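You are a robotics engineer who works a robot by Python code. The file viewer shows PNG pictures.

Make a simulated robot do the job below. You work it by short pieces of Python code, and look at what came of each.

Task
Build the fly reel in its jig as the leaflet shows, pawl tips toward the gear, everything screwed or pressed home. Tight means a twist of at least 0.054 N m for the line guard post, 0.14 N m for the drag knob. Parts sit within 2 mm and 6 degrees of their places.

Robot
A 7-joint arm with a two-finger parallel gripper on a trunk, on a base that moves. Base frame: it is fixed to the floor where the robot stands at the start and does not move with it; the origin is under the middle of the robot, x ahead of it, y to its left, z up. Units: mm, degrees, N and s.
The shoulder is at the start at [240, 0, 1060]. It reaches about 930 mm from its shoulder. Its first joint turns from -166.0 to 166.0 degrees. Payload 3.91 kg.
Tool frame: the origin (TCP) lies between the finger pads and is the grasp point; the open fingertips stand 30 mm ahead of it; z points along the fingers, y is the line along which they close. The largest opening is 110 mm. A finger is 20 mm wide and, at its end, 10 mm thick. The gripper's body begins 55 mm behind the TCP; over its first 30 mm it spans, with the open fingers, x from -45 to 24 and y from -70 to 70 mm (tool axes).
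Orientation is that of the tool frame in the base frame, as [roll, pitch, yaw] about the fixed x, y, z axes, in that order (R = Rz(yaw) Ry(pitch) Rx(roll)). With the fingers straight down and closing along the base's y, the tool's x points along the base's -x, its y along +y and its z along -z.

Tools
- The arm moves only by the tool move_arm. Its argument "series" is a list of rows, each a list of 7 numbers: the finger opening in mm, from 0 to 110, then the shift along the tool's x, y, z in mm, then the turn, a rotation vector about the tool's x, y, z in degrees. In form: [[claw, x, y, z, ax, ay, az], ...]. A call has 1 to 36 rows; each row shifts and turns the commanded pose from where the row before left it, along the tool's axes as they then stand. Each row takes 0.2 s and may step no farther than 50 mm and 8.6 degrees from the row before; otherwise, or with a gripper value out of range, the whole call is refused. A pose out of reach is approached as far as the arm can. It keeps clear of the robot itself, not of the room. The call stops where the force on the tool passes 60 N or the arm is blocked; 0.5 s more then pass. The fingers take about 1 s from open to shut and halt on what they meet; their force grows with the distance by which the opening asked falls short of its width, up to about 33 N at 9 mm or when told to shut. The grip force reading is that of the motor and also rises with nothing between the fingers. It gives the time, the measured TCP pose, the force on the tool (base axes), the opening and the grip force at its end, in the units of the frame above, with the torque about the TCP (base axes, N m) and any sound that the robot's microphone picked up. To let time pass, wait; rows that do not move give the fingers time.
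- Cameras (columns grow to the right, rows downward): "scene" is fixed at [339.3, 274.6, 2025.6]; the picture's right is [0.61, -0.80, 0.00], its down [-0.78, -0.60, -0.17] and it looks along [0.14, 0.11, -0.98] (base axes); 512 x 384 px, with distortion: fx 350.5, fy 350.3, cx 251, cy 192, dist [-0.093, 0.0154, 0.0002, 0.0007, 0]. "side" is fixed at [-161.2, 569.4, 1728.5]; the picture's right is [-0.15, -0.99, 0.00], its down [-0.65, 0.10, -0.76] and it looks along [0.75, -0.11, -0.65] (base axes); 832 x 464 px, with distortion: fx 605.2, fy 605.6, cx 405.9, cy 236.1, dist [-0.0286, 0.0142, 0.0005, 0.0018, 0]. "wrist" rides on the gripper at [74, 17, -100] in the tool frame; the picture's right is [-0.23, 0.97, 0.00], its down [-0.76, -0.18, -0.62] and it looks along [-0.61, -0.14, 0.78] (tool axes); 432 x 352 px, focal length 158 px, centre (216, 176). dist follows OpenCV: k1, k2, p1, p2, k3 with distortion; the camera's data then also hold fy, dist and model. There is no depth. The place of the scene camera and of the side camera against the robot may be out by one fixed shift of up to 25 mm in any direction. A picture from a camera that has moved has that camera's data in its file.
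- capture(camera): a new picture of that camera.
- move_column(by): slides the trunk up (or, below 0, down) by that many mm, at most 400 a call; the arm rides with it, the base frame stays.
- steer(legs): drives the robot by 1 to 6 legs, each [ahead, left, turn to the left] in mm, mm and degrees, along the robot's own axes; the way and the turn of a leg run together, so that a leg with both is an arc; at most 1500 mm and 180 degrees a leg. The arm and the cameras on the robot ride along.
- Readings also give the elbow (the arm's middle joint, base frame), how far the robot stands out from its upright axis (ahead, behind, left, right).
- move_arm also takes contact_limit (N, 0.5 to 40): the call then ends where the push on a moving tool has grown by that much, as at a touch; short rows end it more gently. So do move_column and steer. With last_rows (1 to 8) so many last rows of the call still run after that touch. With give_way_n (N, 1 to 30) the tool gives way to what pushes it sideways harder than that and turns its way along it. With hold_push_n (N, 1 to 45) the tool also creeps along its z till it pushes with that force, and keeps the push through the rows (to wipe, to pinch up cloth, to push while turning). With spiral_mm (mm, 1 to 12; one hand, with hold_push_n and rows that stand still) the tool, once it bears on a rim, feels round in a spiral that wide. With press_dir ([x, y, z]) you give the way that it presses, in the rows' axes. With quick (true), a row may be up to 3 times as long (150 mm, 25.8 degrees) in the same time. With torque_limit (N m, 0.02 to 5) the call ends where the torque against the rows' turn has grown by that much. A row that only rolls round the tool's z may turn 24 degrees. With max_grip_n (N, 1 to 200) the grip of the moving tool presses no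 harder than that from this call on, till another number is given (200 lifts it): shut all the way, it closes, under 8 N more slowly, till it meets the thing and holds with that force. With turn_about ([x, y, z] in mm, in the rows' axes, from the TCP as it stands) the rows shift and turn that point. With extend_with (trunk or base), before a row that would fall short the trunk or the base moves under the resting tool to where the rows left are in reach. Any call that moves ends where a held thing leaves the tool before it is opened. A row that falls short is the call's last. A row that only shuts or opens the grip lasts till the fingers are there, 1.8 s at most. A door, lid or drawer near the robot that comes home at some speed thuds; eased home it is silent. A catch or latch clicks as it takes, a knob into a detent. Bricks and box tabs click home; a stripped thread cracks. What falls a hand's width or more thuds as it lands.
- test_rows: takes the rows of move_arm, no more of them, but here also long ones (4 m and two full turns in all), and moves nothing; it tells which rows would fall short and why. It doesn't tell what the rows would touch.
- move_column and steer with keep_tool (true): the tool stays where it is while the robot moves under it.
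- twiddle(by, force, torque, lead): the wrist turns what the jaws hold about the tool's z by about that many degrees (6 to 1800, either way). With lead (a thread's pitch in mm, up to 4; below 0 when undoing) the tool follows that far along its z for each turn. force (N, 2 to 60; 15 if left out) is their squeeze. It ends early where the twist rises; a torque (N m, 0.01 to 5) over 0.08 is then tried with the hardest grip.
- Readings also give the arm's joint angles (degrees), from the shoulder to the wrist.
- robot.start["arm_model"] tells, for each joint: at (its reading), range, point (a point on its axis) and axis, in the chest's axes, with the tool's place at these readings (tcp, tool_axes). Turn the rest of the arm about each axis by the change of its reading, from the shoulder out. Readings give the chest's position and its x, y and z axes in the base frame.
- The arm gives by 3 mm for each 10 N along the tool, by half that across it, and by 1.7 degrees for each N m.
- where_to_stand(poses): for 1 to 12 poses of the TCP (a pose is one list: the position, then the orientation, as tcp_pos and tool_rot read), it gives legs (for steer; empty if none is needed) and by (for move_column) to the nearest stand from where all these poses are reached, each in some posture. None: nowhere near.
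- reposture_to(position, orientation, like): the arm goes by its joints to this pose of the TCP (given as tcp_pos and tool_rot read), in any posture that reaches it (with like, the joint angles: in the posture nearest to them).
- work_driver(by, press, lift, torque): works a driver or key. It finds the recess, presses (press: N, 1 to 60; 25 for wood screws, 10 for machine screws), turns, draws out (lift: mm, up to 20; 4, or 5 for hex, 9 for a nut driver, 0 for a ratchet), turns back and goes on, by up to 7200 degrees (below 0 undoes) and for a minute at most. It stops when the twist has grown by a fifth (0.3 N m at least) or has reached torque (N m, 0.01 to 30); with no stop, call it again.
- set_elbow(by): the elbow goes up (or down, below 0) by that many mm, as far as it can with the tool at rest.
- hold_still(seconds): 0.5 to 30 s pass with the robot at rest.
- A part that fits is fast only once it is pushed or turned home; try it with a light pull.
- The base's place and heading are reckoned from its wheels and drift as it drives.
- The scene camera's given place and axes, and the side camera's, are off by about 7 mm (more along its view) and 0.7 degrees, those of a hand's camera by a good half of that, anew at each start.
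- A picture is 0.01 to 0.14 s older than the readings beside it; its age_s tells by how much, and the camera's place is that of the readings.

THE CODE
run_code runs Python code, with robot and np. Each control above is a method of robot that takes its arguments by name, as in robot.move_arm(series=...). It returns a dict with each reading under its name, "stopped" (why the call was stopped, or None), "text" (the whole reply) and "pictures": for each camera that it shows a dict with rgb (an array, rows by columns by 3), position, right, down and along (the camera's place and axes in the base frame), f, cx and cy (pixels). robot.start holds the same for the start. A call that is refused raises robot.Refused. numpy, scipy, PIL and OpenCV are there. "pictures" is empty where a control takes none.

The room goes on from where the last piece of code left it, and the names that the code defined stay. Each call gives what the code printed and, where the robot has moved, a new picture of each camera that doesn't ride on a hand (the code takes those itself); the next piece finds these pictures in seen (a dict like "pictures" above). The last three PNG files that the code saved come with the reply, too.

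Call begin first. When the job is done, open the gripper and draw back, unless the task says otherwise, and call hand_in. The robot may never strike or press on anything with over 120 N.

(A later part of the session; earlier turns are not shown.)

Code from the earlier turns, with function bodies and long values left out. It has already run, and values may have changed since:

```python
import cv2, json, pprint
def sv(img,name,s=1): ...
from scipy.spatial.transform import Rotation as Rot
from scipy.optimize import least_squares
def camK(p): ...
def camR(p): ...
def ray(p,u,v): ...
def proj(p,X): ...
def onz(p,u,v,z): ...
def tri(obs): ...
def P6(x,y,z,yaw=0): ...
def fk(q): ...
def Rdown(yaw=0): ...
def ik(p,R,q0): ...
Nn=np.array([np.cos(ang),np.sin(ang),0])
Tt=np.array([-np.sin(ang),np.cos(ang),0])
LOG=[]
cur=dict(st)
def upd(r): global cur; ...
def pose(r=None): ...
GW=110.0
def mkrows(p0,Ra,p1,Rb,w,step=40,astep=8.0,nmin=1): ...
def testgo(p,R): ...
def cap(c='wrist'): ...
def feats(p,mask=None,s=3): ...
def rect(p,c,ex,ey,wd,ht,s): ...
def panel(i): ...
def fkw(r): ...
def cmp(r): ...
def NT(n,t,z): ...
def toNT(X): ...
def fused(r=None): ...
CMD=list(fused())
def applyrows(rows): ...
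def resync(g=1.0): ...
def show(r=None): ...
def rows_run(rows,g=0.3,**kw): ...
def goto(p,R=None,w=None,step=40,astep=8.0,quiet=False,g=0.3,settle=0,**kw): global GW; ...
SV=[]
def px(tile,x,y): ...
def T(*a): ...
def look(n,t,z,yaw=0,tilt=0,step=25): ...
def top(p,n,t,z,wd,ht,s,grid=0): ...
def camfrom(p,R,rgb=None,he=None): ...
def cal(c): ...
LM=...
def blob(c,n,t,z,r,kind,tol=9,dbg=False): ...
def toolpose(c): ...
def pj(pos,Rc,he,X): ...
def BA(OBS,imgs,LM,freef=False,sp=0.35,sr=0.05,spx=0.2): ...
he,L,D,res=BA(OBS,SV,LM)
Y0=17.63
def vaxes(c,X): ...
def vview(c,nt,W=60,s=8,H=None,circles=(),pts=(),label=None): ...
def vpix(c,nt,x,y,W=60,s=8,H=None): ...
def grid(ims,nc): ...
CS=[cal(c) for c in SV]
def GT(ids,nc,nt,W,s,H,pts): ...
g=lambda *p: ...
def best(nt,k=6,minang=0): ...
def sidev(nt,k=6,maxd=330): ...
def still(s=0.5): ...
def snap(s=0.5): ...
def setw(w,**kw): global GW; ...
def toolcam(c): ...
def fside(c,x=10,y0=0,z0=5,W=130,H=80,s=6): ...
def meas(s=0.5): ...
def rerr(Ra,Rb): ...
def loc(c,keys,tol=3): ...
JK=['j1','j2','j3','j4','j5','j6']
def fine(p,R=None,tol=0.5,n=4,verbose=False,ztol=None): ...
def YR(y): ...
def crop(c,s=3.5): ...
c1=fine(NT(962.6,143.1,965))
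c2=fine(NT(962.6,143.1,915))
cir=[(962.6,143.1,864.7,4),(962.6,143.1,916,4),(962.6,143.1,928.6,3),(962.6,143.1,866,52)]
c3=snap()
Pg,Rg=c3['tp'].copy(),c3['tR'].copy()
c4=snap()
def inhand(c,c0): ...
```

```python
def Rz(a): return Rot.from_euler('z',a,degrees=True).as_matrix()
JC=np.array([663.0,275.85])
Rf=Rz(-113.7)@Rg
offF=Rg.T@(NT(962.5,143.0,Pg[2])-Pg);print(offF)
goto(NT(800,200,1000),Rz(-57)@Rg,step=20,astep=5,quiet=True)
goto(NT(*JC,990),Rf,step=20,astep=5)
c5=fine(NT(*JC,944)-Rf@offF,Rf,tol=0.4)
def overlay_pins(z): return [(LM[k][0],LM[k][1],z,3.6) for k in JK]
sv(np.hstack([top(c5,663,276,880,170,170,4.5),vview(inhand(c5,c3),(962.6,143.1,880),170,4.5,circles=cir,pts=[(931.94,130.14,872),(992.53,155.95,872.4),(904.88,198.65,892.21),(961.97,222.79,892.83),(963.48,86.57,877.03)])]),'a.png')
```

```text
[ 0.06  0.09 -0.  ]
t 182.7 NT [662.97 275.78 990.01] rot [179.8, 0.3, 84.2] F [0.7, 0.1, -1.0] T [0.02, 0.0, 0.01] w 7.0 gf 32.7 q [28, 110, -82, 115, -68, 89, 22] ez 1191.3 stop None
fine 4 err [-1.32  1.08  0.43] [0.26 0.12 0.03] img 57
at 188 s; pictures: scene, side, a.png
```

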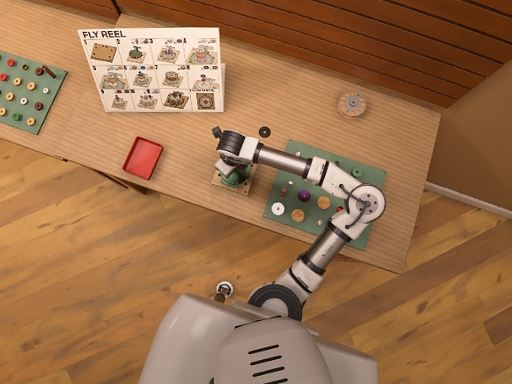

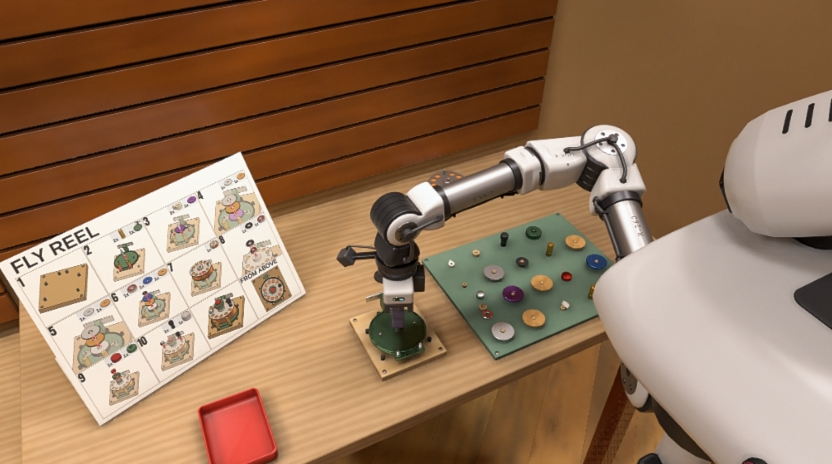

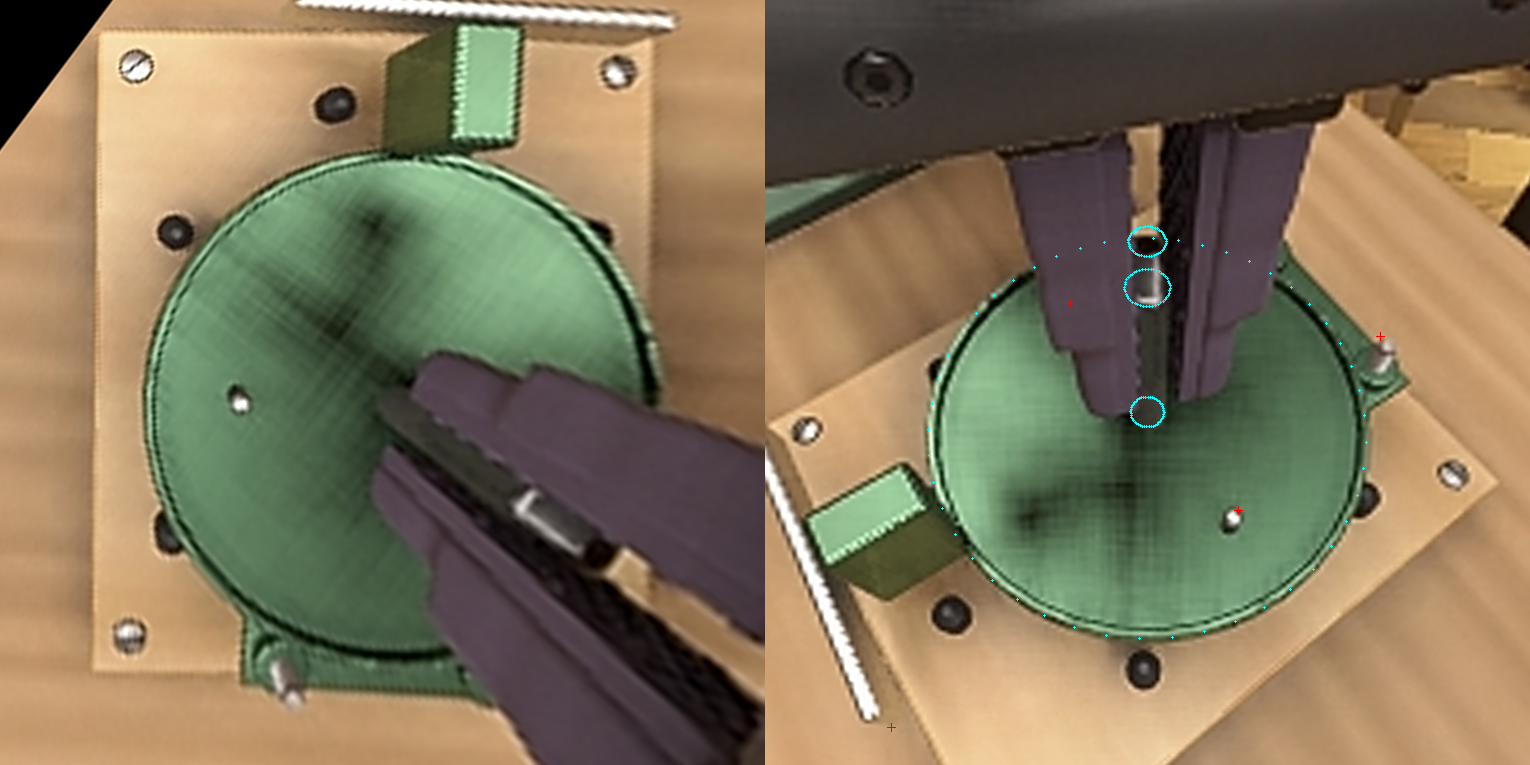

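```python
def edgepts(c,pts3,nrm3,fun,half=3.0,ns=25):
    out=[]
    for P,N in zip(pts3,nrm3):
        s=np.linspace(-half,half,ns);uv=proj(c,P+s[:,None]*N).astype('f4')
        col=cv2.remap(c['rgb'].astype('f4'),uv[None,:,0],uv[None,:,1],cv2.INTER_LINEAR)[0]
        v=fun(col);a,b=v[:4].mean(),v[-4:].mean()
        out.append((a,b,None if abs(a-b)<1e-6 else -half+2*half*np.clip((v-b)/(a-b),0,1).mean()))
    return out
d=inhand(c5,c3)
def bp(c,nt,x,y,W,s,z): return toNT(onz(c,*vpix(c,nt,x,y,W,s),z))
ctr=np.array([962.5,143.0])
for nm,(x,y),ref in [('pin',(1233-765,518),(931.94,130.14,872)),('foot',(872-765,715),(904.88,198.65,892.21))]:
    q=bp(d,(962.6,143.1,880),x,y,170,4.5,ref[2]);a=q[:2]-ctr;b=np.array(ref[:2])-ctr
    print(nm,q,np.degrees(np.arctan2(a[1],a[0])-np.arctan2(b[1],b[0])),np.linalg.norm(a),np.linalg.norm(b))
dz=c5['tp'][2]-Pg[2]
def frameov(im,n,t,wd,ht,s,cn,ct,ang=-0.66):
    def to(a,b):
        ca,sa=np.cos(np.radians(ang)),np.sin(np.radians(ang));nn=cn+a*ca-b*sa;tt=ct+a*sa+b*ca
        return (int((t+wd/2-tt)*s),int((n+ht/2-nn)*s))
    for a in np.linspace(0,2*np.pi,72): cv2.circle(im,to(52*np.cos(a),52*np.sin(a)),1,(255,0,0),-1)
    for b in (-6,6):
        for a in range(50,74,3): cv2.circle(im,to(a,b),1,(255,0,0),-1)
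    for b in range(-32,33,4): cv2.circle(im,to(73,b),1,(255,0,0),-1)
    for b in (-33,33): cv2.drawMarker(im,to(0,b),(255,0,0),cv2.MARKER_CROSS,9,1)
    return im
cn,ct,_=toNT(c5['tp'])
sv(np.hstack([frameov(top(c5,668,276,z+dz,140,170,5.5),668,276,140,170,5.5,cn,ct) for z in (866,892.5)]),'a.png')
```

```text
pin [930.62 131.73 872.  ] -3.3497611196315944 33.813368757381326 33.15559078043999
foot [907.34 201.6  892.21] -2.731552045402609 80.47551302850914 80.1060977703945
at 188 s; pictures: a.png
```

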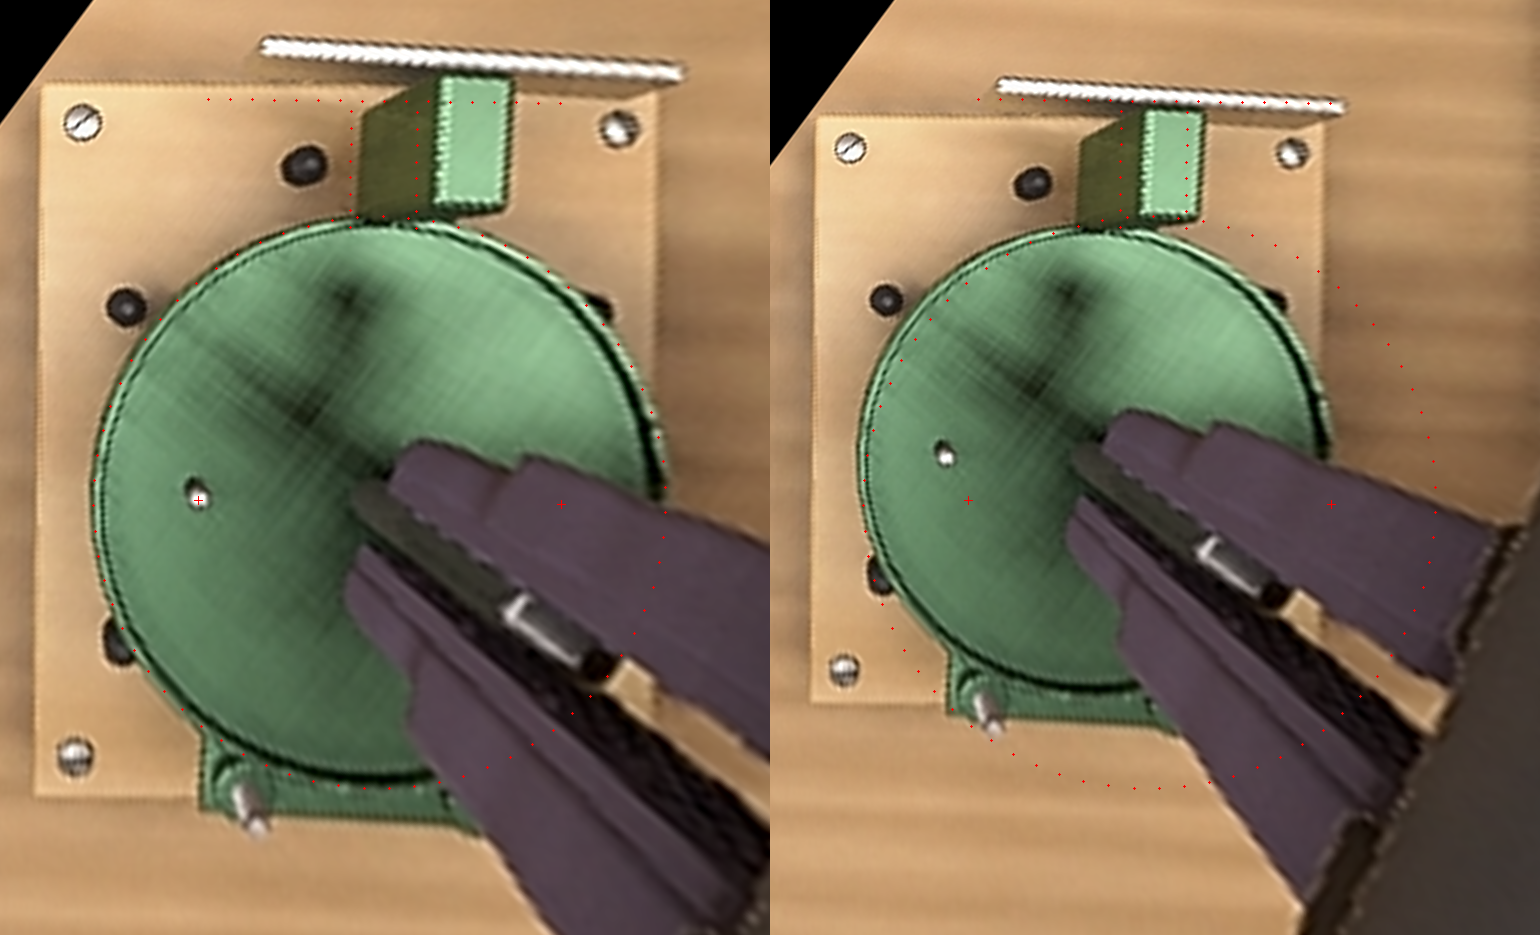

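```python
Rf2=Rz(3.2)@Rf
c6=fine(NT(JC[0]-0.3,JC[1]-0.6,942),Rf2,tol=0.45,verbose=True)
dz=c6['tp'][2]-Pg[2]
sv(np.hstack([frameov(top(c6,668,276,z+dz,140,170,5.5),668,276,140,170,5.5,*JC) for z in (866,892.5)]),'a.png')
```

```text
fine 0 [-0.41  0.54  0.41] [0.19 0.18 0.11]
   fine 1 [-0.39  0.53  0.4 ] [0.19 0.18 0.15]
   fine 2 [-0.35 -0.69  0.28] [0.26 0.14 0.16]
   fine 3 [-0.34 -0.66  0.28] [0.26 0.14 0.16]
   fine 4 [ 0.59  0.52 -0.33] [-0.18 -0.19  0.13]
fine 4 err [-0.59 -0.52  0.33] [ 0.18  0.19 -0.13] img 58
at 193 s; pictures: scene, side, a.png
```

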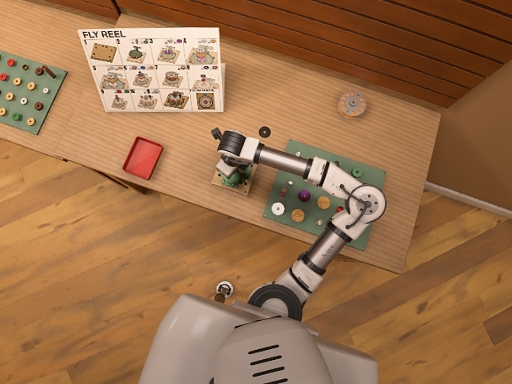

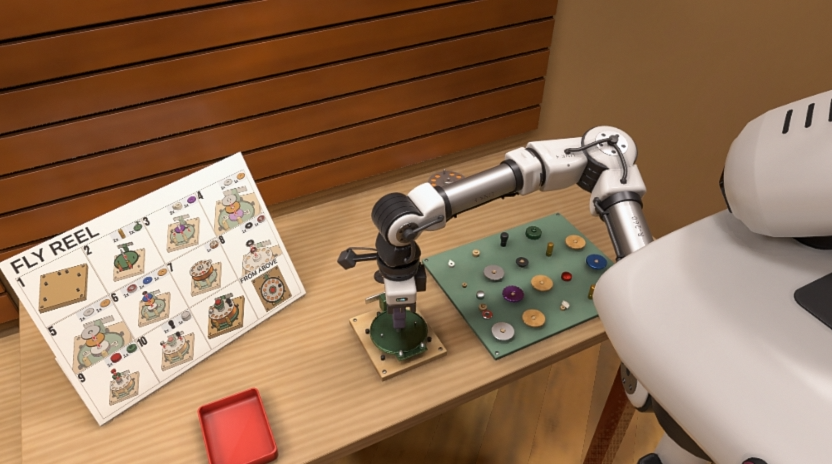

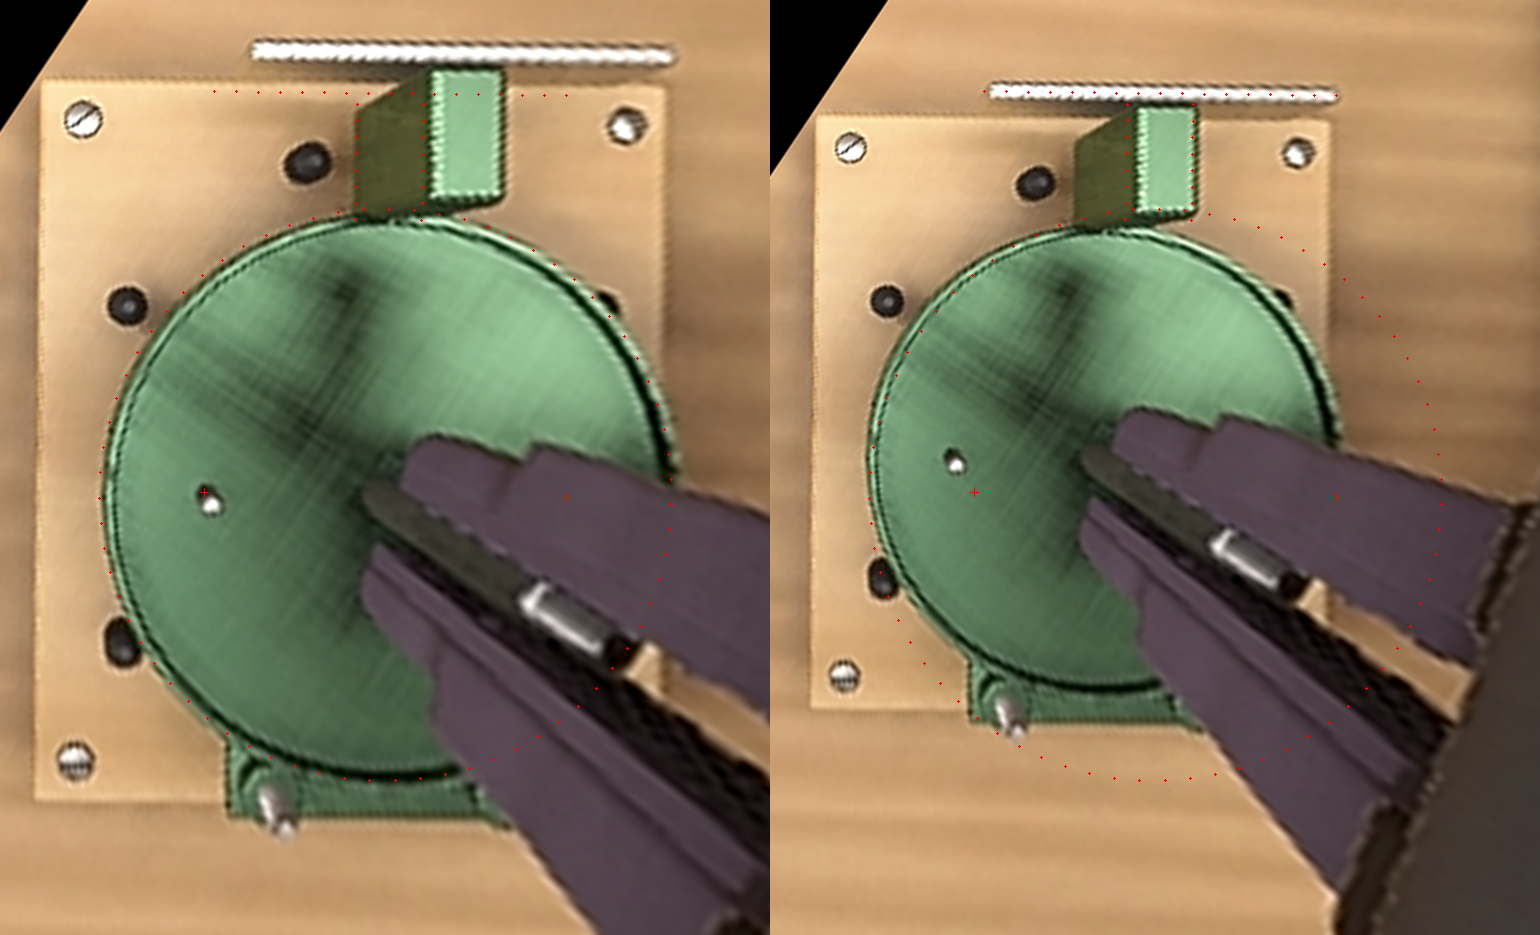

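```python
def down(n,t,z,lim=3,step=1.0,**kw):
    return goto(NT(n,t,z),step=step,contact_limit=lim,g=0,**kw)
goto(NT(663.0,275.6,939.5),step=1,g=0)
r=down(663.0,275.6,924,lim=4)
c7=snap();show()
dz=c7['tp'][2]-Pg[2]
sv(np.hstack([frameov(top(c7,668,276,z+dz,140,170,5.5),668,276,140,170,5.5,*JC) for z in (866,892.5)]),'a.png')
```

```text
t 194.3 NT [662.98 276.37 939.49] rot [-179.8, -0.1, 87.3] F [0.0, -0.6, -1.7] T [-0.03, 0.0, 0.01] w 7.4 gf 33.3 q [28, 107, -87, 117, -74, 85, 20] ez 1168.3 stop None
t 197.5 NT [662.65 275.23 929.86] rot [-179.9, -0.1, 87.3] F [-0.3, 0.2, 0.0] T [0.01, -0.06, 0.01] w 7.4 gf 33.3 q [27, 106, -88, 118, -74, 84, 20] ez 1163.8 stop stopped in row 13: the force on the tool changed by as much as was asked; the commanded pose now lies on the row's line, as far along as the tool got
t 198.0 NT [662.65 275.23 929.86] rot [-179.9, -0.1, 87.3] F [0.1, 0.4, 0.5] T [-0.05, -0.09, 0.01] w 7.4 gf 32.7 q [27, 106, -88, 118, -74, 84, 20] ez 1163.8 stop None
at 198 s; pictures: scene, side, a.png
```

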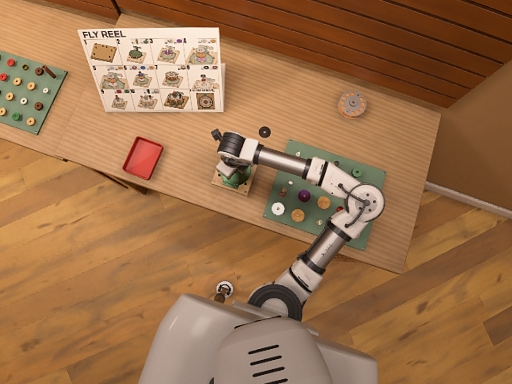

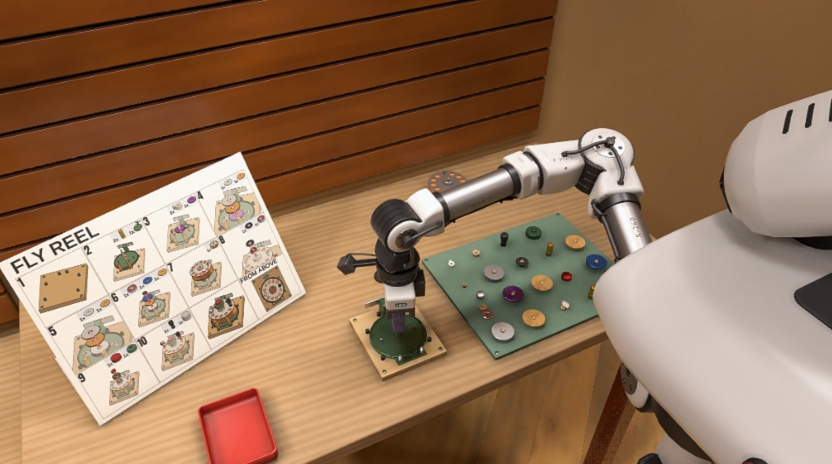

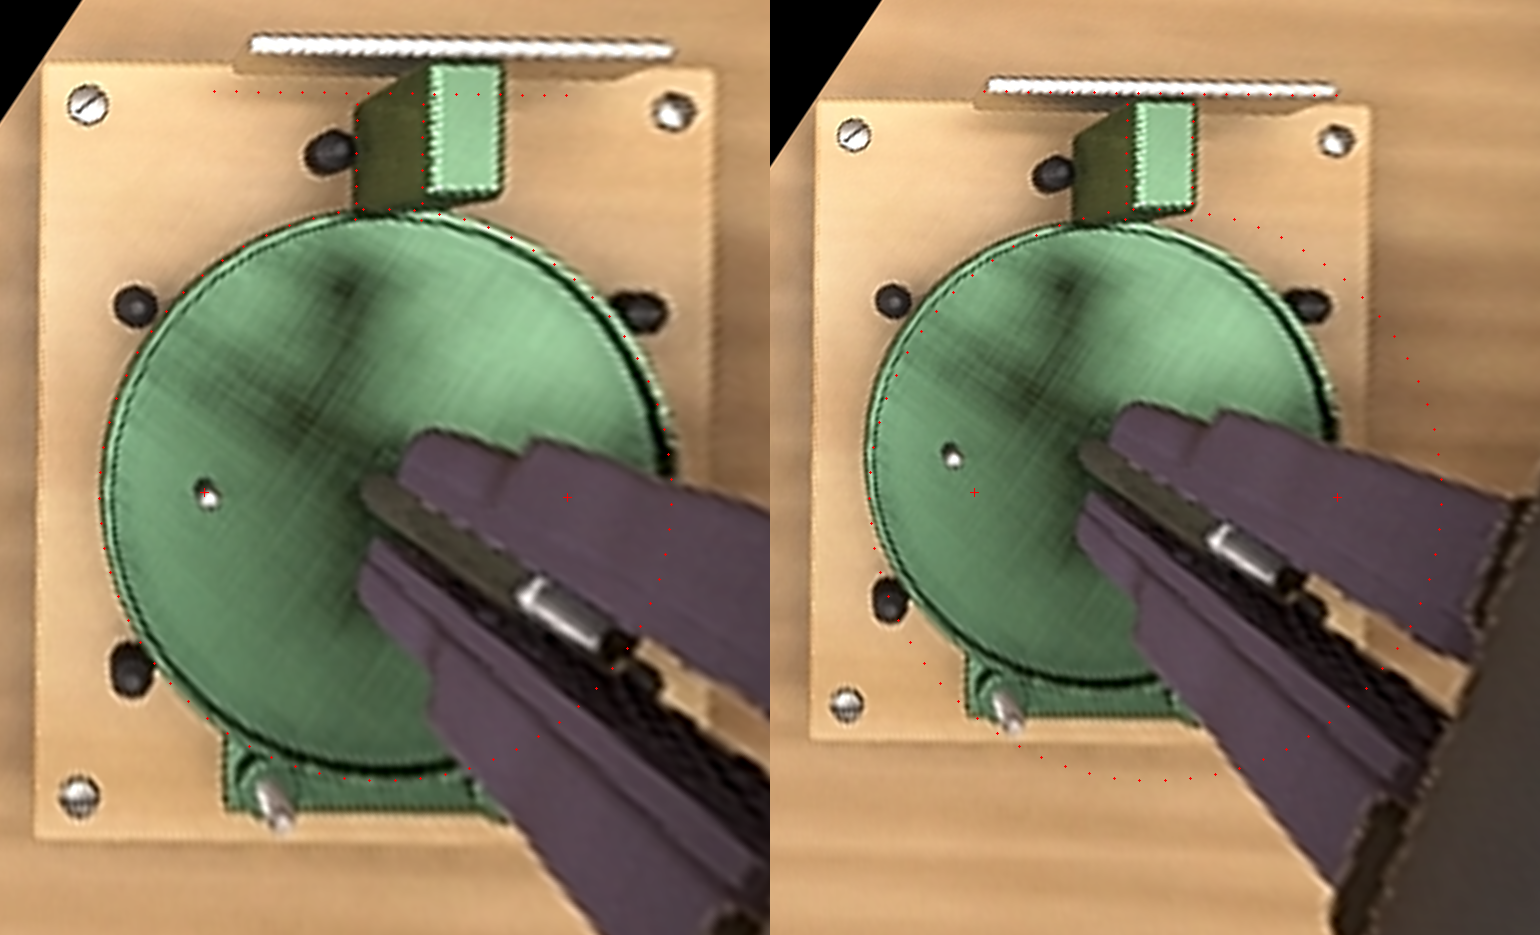

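```python
def push(F,rows=5,**kw):
    r=upd(robot.move_arm(series=[[GW,0,0,0,0,0,0]]*rows,hold_push_n=F,**kw));resync(1.0);show(r);return r
r=push(8);print(r['text'])
```

```text
t 199.1 NT [662.59 275.36 929.78] rot [-179.9, 0.0, 87.3] F [0.8, -0.7, 6.7] T [-0.13, -0.08, -0.04] w 7.4 gf 33.2 q [27, 106, -88, 118, -74, 84, 20] ez 1163.8 stop None
time_s: 199.1
tcp_pos: [543.7, 468.8, 929.9]
tool_rot: [-179.9, 0.0, 87.3]
contact_force: [0.8, -0.7, 6.7]
mean force: [-0.06, 0.22, 5.23]
torque: [-0.13, -0.08, -0.04]
gripper_width: 7.4
finger_force: 33.2
joint angles: [27.3, 106.4, -88.3, 117.6, -74.5, 83.9, 20.2]
elbow: [620.0, 117.0, 1163.8]
joints allow a turn about the tool's z of: [150.0, -190.0]
trunk travel left (down, up): [-576.0, 107.0]
robot x, y, heading: [46.4, 62.7, 17.9]
stands out: [663.0, 340.0, 340.0, 340.0]
chest position: [176.8, 108.8, 1060.5]
chest axes: [[0.9521, 0.3058, 0.0005], [-0.3058, 0.9521, 0.0002], [-0.0004, -0.0003, 1.0]]
at 199 s; pictures: scene, side
```

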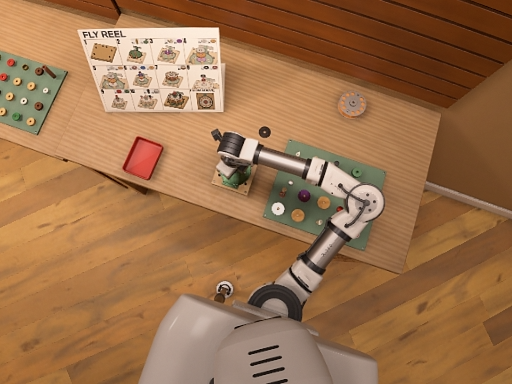

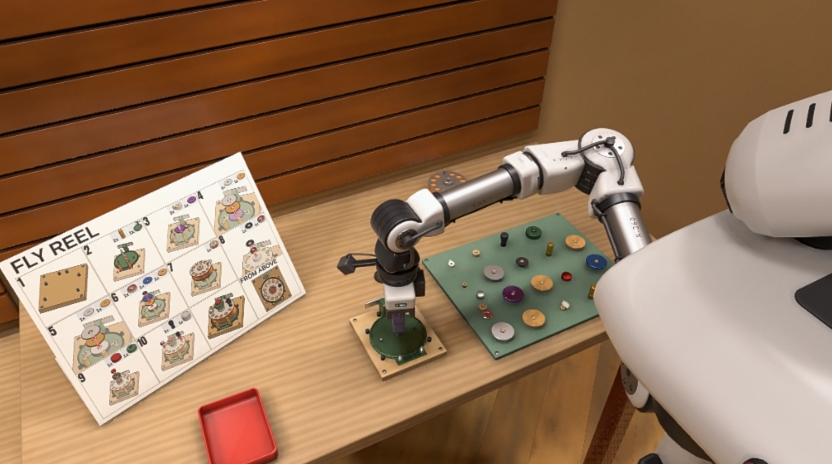

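```python
def up(d,step=5,**kw): return goto(CMD[0]+[0,0,d],step=step,quiet=True,**kw)
up(1.8,g=0);show();setw(20);setw(50);resync(1)
goto(NT(663,276,990),step=10,g=1)
setw(110)
def look(n,t,z,yaw=0,tilt=0,step=25):
    R=YR(yaw)@Rot.from_euler('y',tilt,degrees=True).as_matrix()
    goto(NT(n,t,z),R,step=step,astep=6,settle=1,quiet=True)
    c=snap(0.7);print(len(SV)-1,(n,t,z,yaw),np.round(cur['joint angles']),cur['elbow'][2]);return len(SV)-1
ids=[look(640,276,985,-180),look(640,276,985,-90),look(640,276,985,0),look(610,290,960,20)]
sv(grid([vview(CS[k],(655,276,895),150,5,120,label=k) for k in ids],2),'a.png')
sv(np.hstack([frameov(top(CS[k],668,276,880,140,170,5.5),668,276,140,170,5.5,*JC) for k in ids[1:3]]),'b.png')
```

```text
t 199.5 NT [662.63 275.23 929.99] rot [-179.9, -0.1, 87.3] F [-0.1, -1.1, 1.7] T [-0.05, -0.12, -0.04] w 7.4 gf 32.6 q [27, 106, -88, 118, -74, 84, 20] ez 1163.8 stop None
t 203.0 NT [662.84 274.94 990.25] rot [-179.9, -0.1, 87.5] F [0.2, 0.4, 0.1] T [-0.01, -0.03, 0.0] w 50.2 gf 0.2 q [28, 110, -82, 115, -68, 89, 18] ez 1186.6 stop None
60 (640, 276, 985, -180) [ 28. 110. -81. 118. -68.  88.  92.] 1187.4
61 (640, 276, 985, -90) [ 26. 100. -76. 118. -74.  98.   5.] 1131.4
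62 (640, 276, 985, 0) [ 26. 101. -76. 118. -73.  97. -86.] 1136.8
63 (610, 290, 960, 20) [ 24.  98. -77. 123. -76.  96. -99.] 1117.9
at 218 s; pictures: scene, side, a.png, b.png
```

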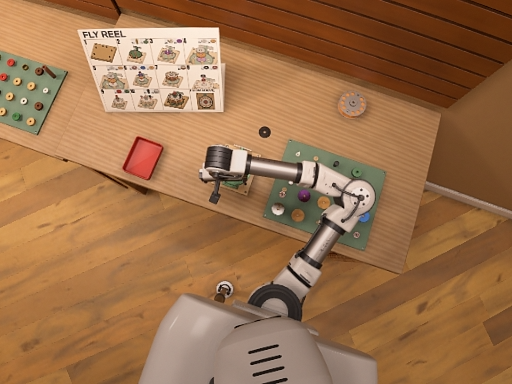

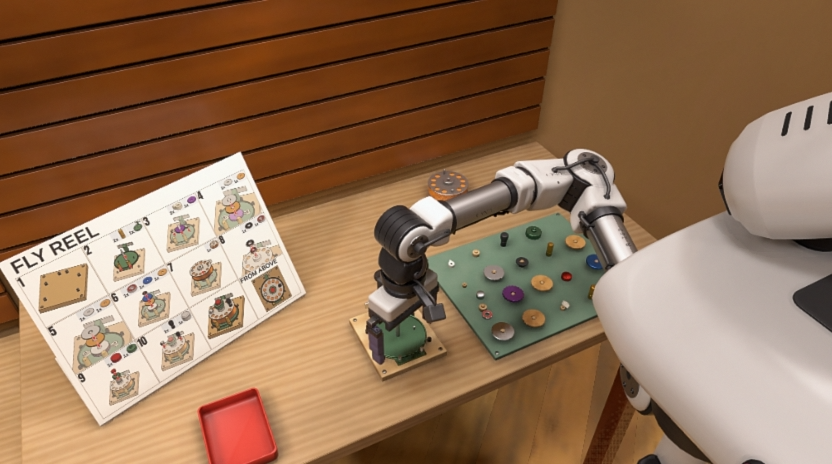

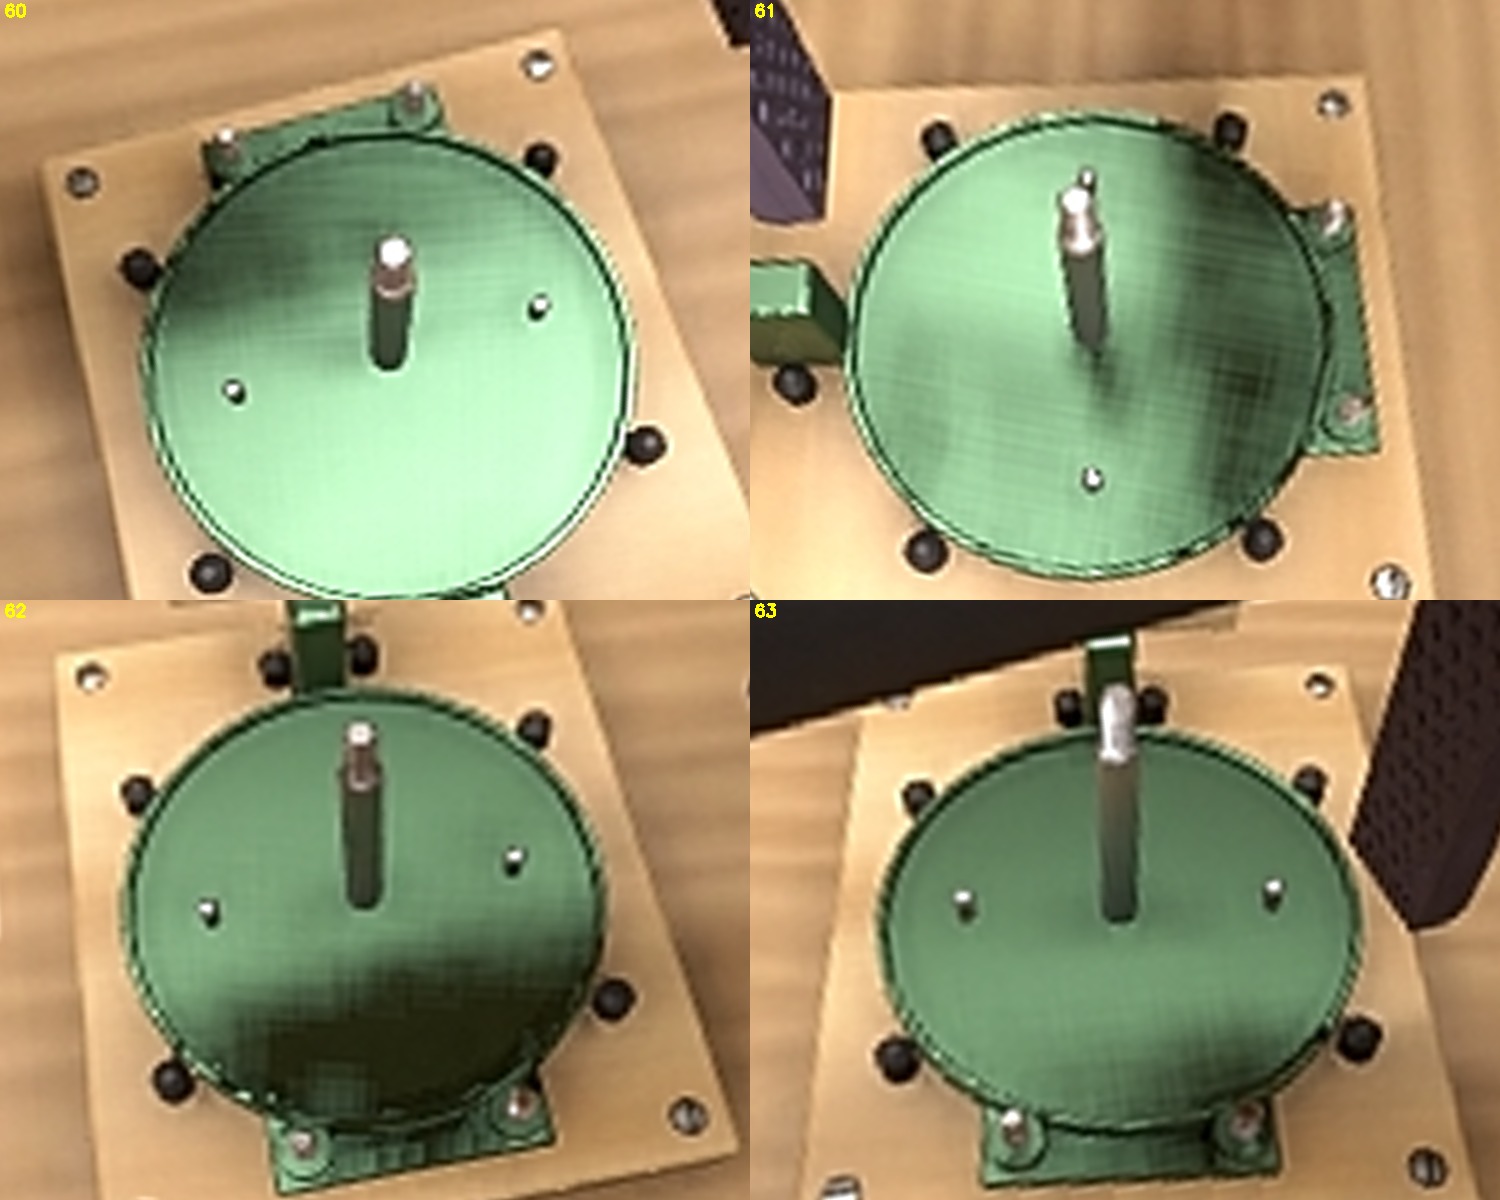

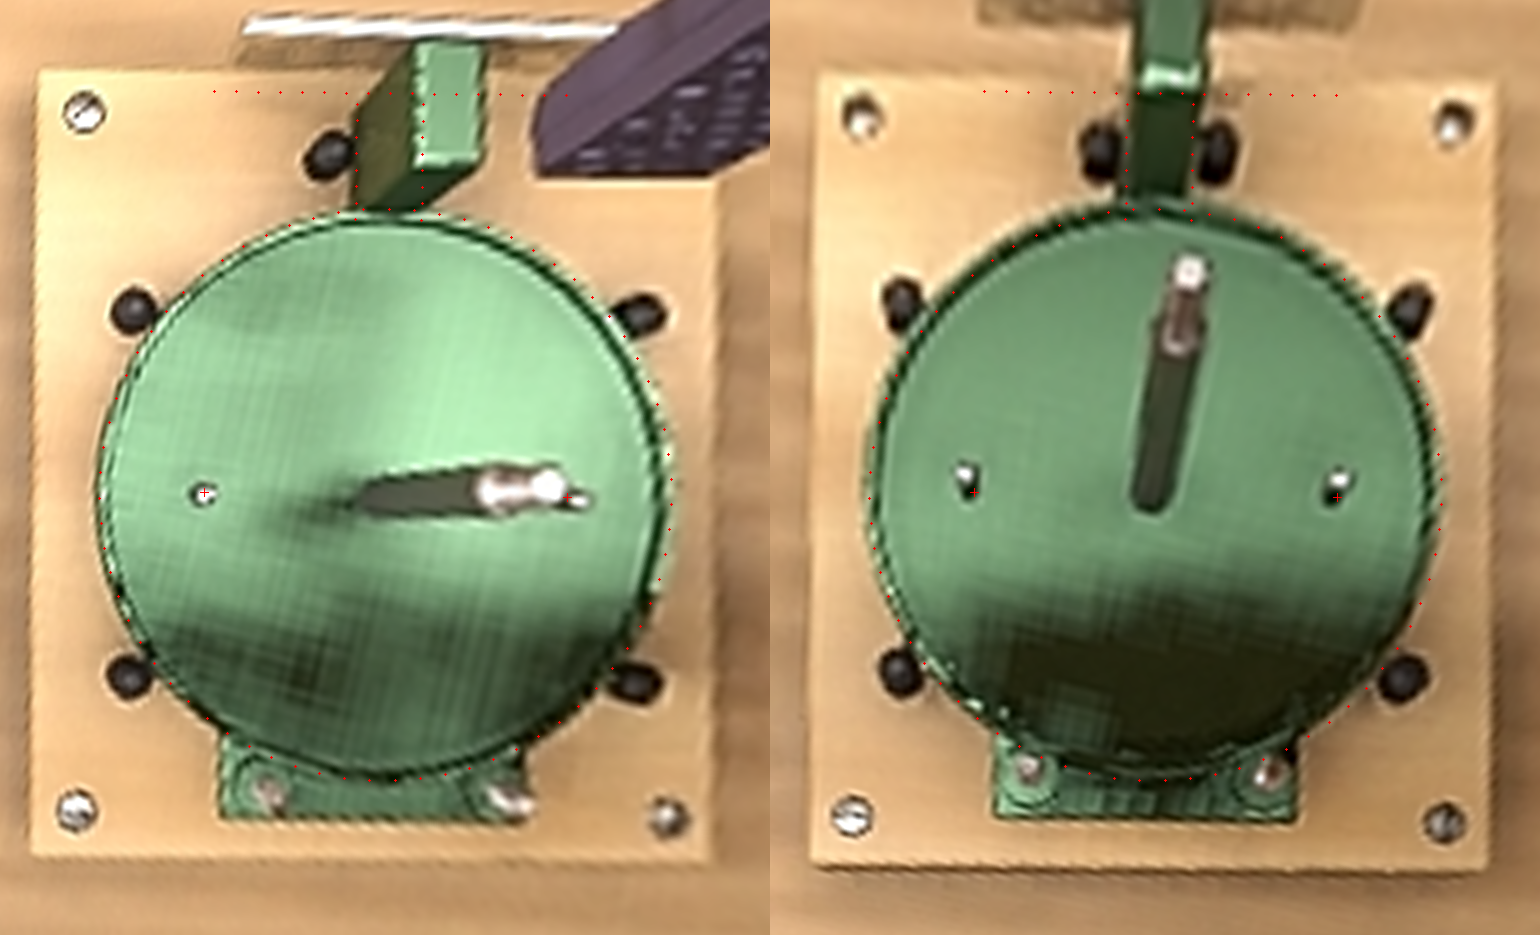

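```python
def q7ok(): return cur['joint angles'][6]
goto(NT(600,276,985),quiet=True)
ids2=[look(590,276,950,0),look(590,300,950,-60),look(590,265,950,-90),look(590,240,950,30)]
ids_s=ids2+ids[1:]
SL=(609.0,297.5,886);SR=(608.5,255.5,886)
sv(grid([vview(CS[k],s,24,9,label=k,pts=[s]) for s in (SL,SR) for k in ids_s],7),'a.png')
```

```text
64 (590, 276, 950, 0) [ 26. 100. -78. 128. -75.  93. -77.] 1127.3
65 (590, 300, 950, -60) [ 23. 107. -83. 125. -72.  86. -18.] 1169.0
66 (590, 265, 950, -90) [ 30. 107. -82. 129. -72.  85.  10.] 1170.7
67 (590, 240, 950, 30) [  32.   96.  -76.  132.  -76.   96. -109.] 1106.1
at 231 s; pictures: scene, side, a.png
```

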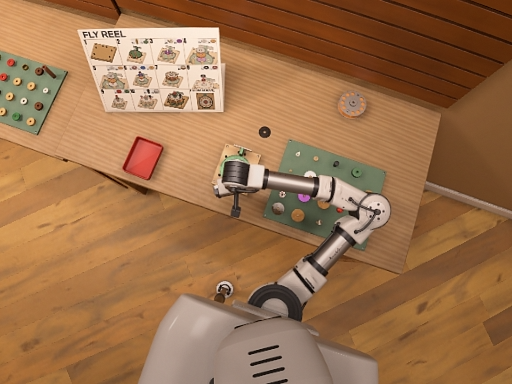

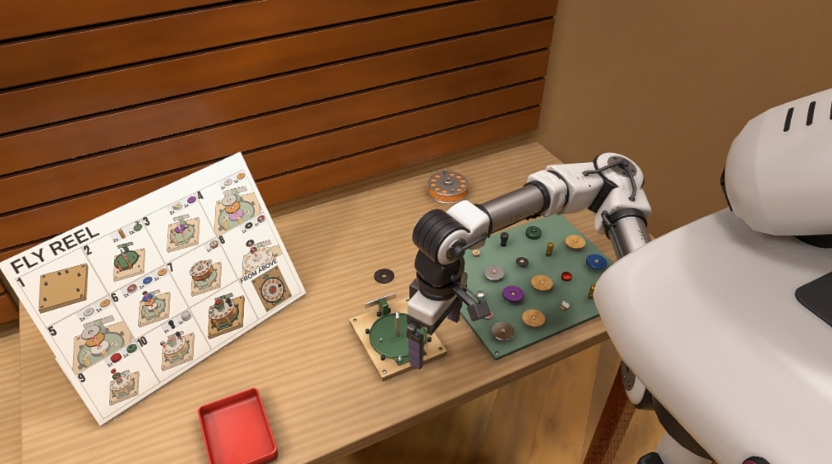

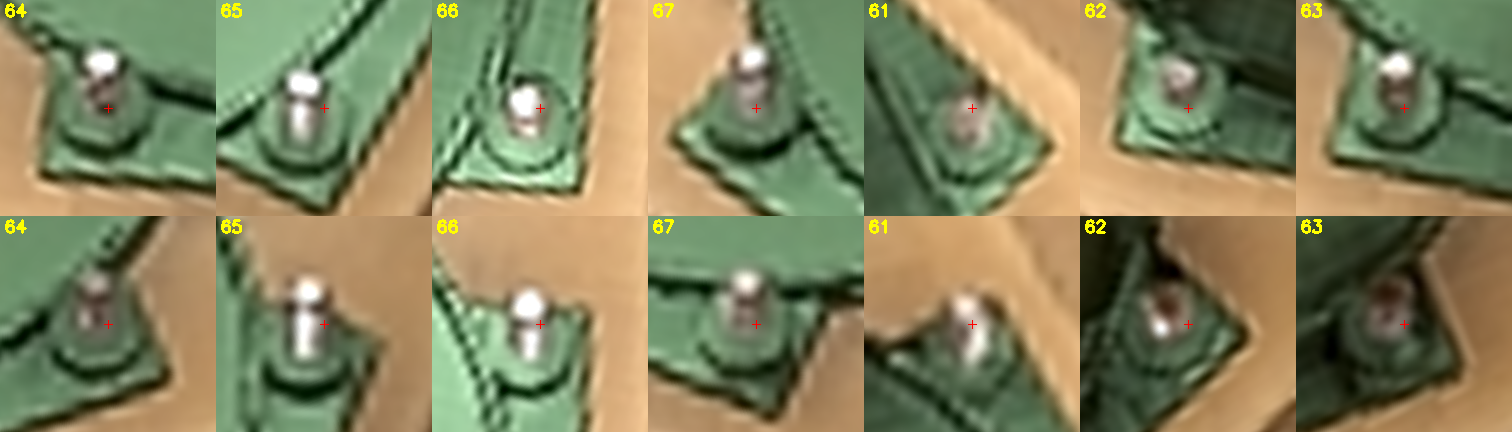

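```python
def GT2(ids,nt,W,s,pts,row=0,H=None):
    H=H or W;obs=[]
    for x,y in pts:
        w,h=int(W*s),int(H*s);k=ids[int(x//w)]
        obs.append((CS[k],*vpix(CS[k],nt,x%w,y%h,W,s,H)))
    X,e=tri(obs);return toNT(X),np.round(e,1)
print('SL',GT2(ids_s,SL,24,9,[(102,62),(304,83),(525,100),(752,57),(1180,73),(1397,66)]))
print('SR',GT2(ids_s,SR,24,9,[(97,286),(309,292),(530,304),(747,284),(965,305),(1166,296),(1393,292)]))
g=lambda *p:GT(ids,2,(655,276,895),150,5,120,p)
print('spindle top',g((394,250),(1076,199),(360,734),(1116,696)))
print('pin L',g((541,303),(1093,477),(208,908),(963,898)))
print('pin R',g((233,388),(1088,177),(514,857),(1274,888)))
print('max lateral force in looks',max(np.linalg.norm(r['contact_force']) for r in LOG[-12:]))
print('post1 top',GT2(sidev((581,-100,885)) if False else [12,23,0,17,15,1],(581,-100,885),50,5,[(119,56),(374,61),(623,52),(869,60),(1119,60),(1373,68)]))
print('post2 top',GT2([27,5,26,24,4,16],(714,-100,885),50,5,[(107,302),(359,299),(612,294),(884,302),(1108,314),(1381,318)]))
print('post1 base',GT2([12,23,0,17,15,1],(581,-100,885),50,5,[(119,167),(373,169),(622,166),(868,165),(1119,160),(1373,147)]))
# obstacles: n,t,radius,ztop
OBST={'spindle':(663,276,4,943),'foot':(736,275,34,907),'plate':(663,276,53,882),'post1':(582,-100,6.5,903),'post2':(715,-100,6.5,903),'handle':(785,-34,9,905),'knob':(783,-104,17,888),'spool':(1016,-32,47,915),
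 'silverN':(584,102.5,21,884),'corkN':(583,34.5,21,884),'purple':(651,34,21,885),'corkM':(650,-34,21,884),'blue':(649,-170,21,885),'silverF':(719,33,21,884),'corkF':(717,-171,21,884),'black':(718,-35,13,884),'red':(646,-92,11,881),'pawl1':(583,-42,10,885),'pawl2':(781,96,10,885),'cw':(680,86,8,882),'st1':(652,102,8,883),'st2':(787,32,8,883),'st3':(720,101,5,883)}
def handpts(w):
    P=[]
    for sg in(-1,1):
        for x in(-10,-5,0,5,10):
            for z in np.arange(-55,31,5):
                for y in ((0,5,10) if z>0 else (0,7,14)): P.append((x,sg*(w/2+y),z))
    for x in np.linspace(-45,24,8):
        for y in np.linspace(-70,70,15): P.append((x,y,-55))
    P+=[(74+a,17+b,-80) for a in(-20,0,20) for b in (-20,0,20)]
    return np.array(P,float)
def clear(p,R,w,skip=()):
    X=(p+handpts(w)@R.T);X=np.c_[X@Nn,X@Tt,X[:,2]];b=(99,None)
    for k,(n,t,r,z) in OBST.items():
        if k in skip: continue
        dr=np.hypot(X[:,0]-n,X[:,1]-t)-r;dz=X[:,2]-z
        d=np.where((dr>0)&(dz>0),np.hypot(dr,dz),np.maximum(dr,dz)).min()
        if d<b[0]: b=(round(d,1),k)
    return b
def pathclear(p,R,w,skip=()):
    rv=Rot.from_matrix(CMD[1].T@R).as_rotvec()
    return min(clear(CMD[0]+(p-CMD[0])*s,CMD[1]@Rot.from_rotvec(rv*s).as_matrix(),w,skip) for s in np.linspace(0.05,1,40))
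def safe(n,t,z,R,w=None,m=6,skip=(),**kw):
    cl=min(pathclear(NT(n,t,z),R,ww,skip) for ww in {GW,GW if w is None else w})
    if cl[0]<m: raise Exception(f'too close {cl}')
    kw.setdefault('quiet',True);kw.setdefault('step',25);kw.setdefault('astep',6)
    return goto(NT(n,t,z),R,w=w,**kw)
def look(n,t,z,yaw=0,tilt=0,step=25,w=None,m=6,skip=()):
    R=YR(yaw)@Rot.from_euler('y',tilt,degrees=True).as_matrix()
    safe(n,t,z,R,w=w,step=step,settle=1,m=m,skip=skip)
    c=snap(0.7);print(len(SV)-1,(n,t,z,yaw),np.round(cur['joint angles']),cur['elbow'][2]);return len(SV)-1
print(clear(NT(590,265,950),YR(-90),110),clear(*CMD,110))
```

```text
SL (array([610.69, 298.61, 893.01]), array([0.4, 0.3, 0.3, 0.7, 0.7, 0.1]))
SR (array([609.83, 256.37, 892.68]), array([0.2, 0.2, 0.3, 0.7, 0.2, 1.3, 0.2]))
spindle top (array([662.65, 276.84, 943.37]), array([0.1, 0.1, 0.3, 0.3]))
pin L (array([663.15, 309.63, 886.9 ]), array([0.2, 0.5, 0.3, 0.2]))
pin R (array([662.  , 243.96, 886.54]), array([0.3, 0.5, 0.5, 0.1]))
max lateral force in looks 1.772004514666935
post1 top (array([ 581.37, -101.29,  902.61]), array([0.2, 1.1, 0.1, 0.5, 0.5, 0.8]))
post2 top (array([ 717.08, -102.64,  902.74]), array([0.3, 0.3, 0.4, 0.6, 0.6, 0.3]))
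post1 base (array([ 581.49, -101.28,  871.92]), array([0.1, 1.1, 0.3, 0.5, 0.4, 0.6]))
(np.float64(4.1), 'spindle') (np.float64(50.8), 'plate')
at 231 s; pictures: none, as the robot has not moved
```

```python
SP=np.array([662.6,276.8]);STL=np.array([610.6,298.6]);STR=np.array([609.8,256.4]);PINL=np.array([663.1,309.7]);PINR=np.array([662.1,243.9])
def cyl(n,t,r,*zs): return [(n,t,z,r) for z in zs]
def axisview(c,z,W=44,s=16,cir=(),H=None,label=None):
    # view round the tool axis at world height z; tool-axis drawn in red
    a=c['tp']+c['tR'][:,2]*((z-c['tp'][2])/c['tR'][2,2]);return vview(c,toNT(a),W,s,H,circles=cir,pts=[toNT(a)],label=label)
def onaxis(c,z): return toNT(c['tp']+c['tR'][:,2]*((z-c['tp'][2])/c['tR'][2,2]))
safe(590,240,1000,YR(0),w=30)
P1=np.array([581.4,-101.3]);P2=np.array([717.0,-102.6])
safe(*P2,980,YR(-60))
c1=fine(NT(*P2,940),YR(-60))
down(*P2,913,step=3)
c2=fine(NT(*P2,912))
sv(np.hstack([axisview(c,890,cir=cyl(*P2,6,872,902.5)) for c in (c1,c2)]),'a.png')
```

```text
fine 2 err [0.08 0.07 0.36] [0.11 0.09 0.07] img 68
t 242.3 NT [ 716.96 -101.98  913.9 ] rot [179.9, -0.1, 137.7] F [0.2, 0.0, 0.2] T [-0.01, -0.04, -0.01] w 30.4 gf 0.0 q [77, 95, -84, 116, -83, 93, -81] ez 1096.2 stop None
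fine 1 err [-0.17  0.25  0.1 ] [-0.02 -0.06  0.01] img 69
at 244 s; pictures: scene, side, a.png
```

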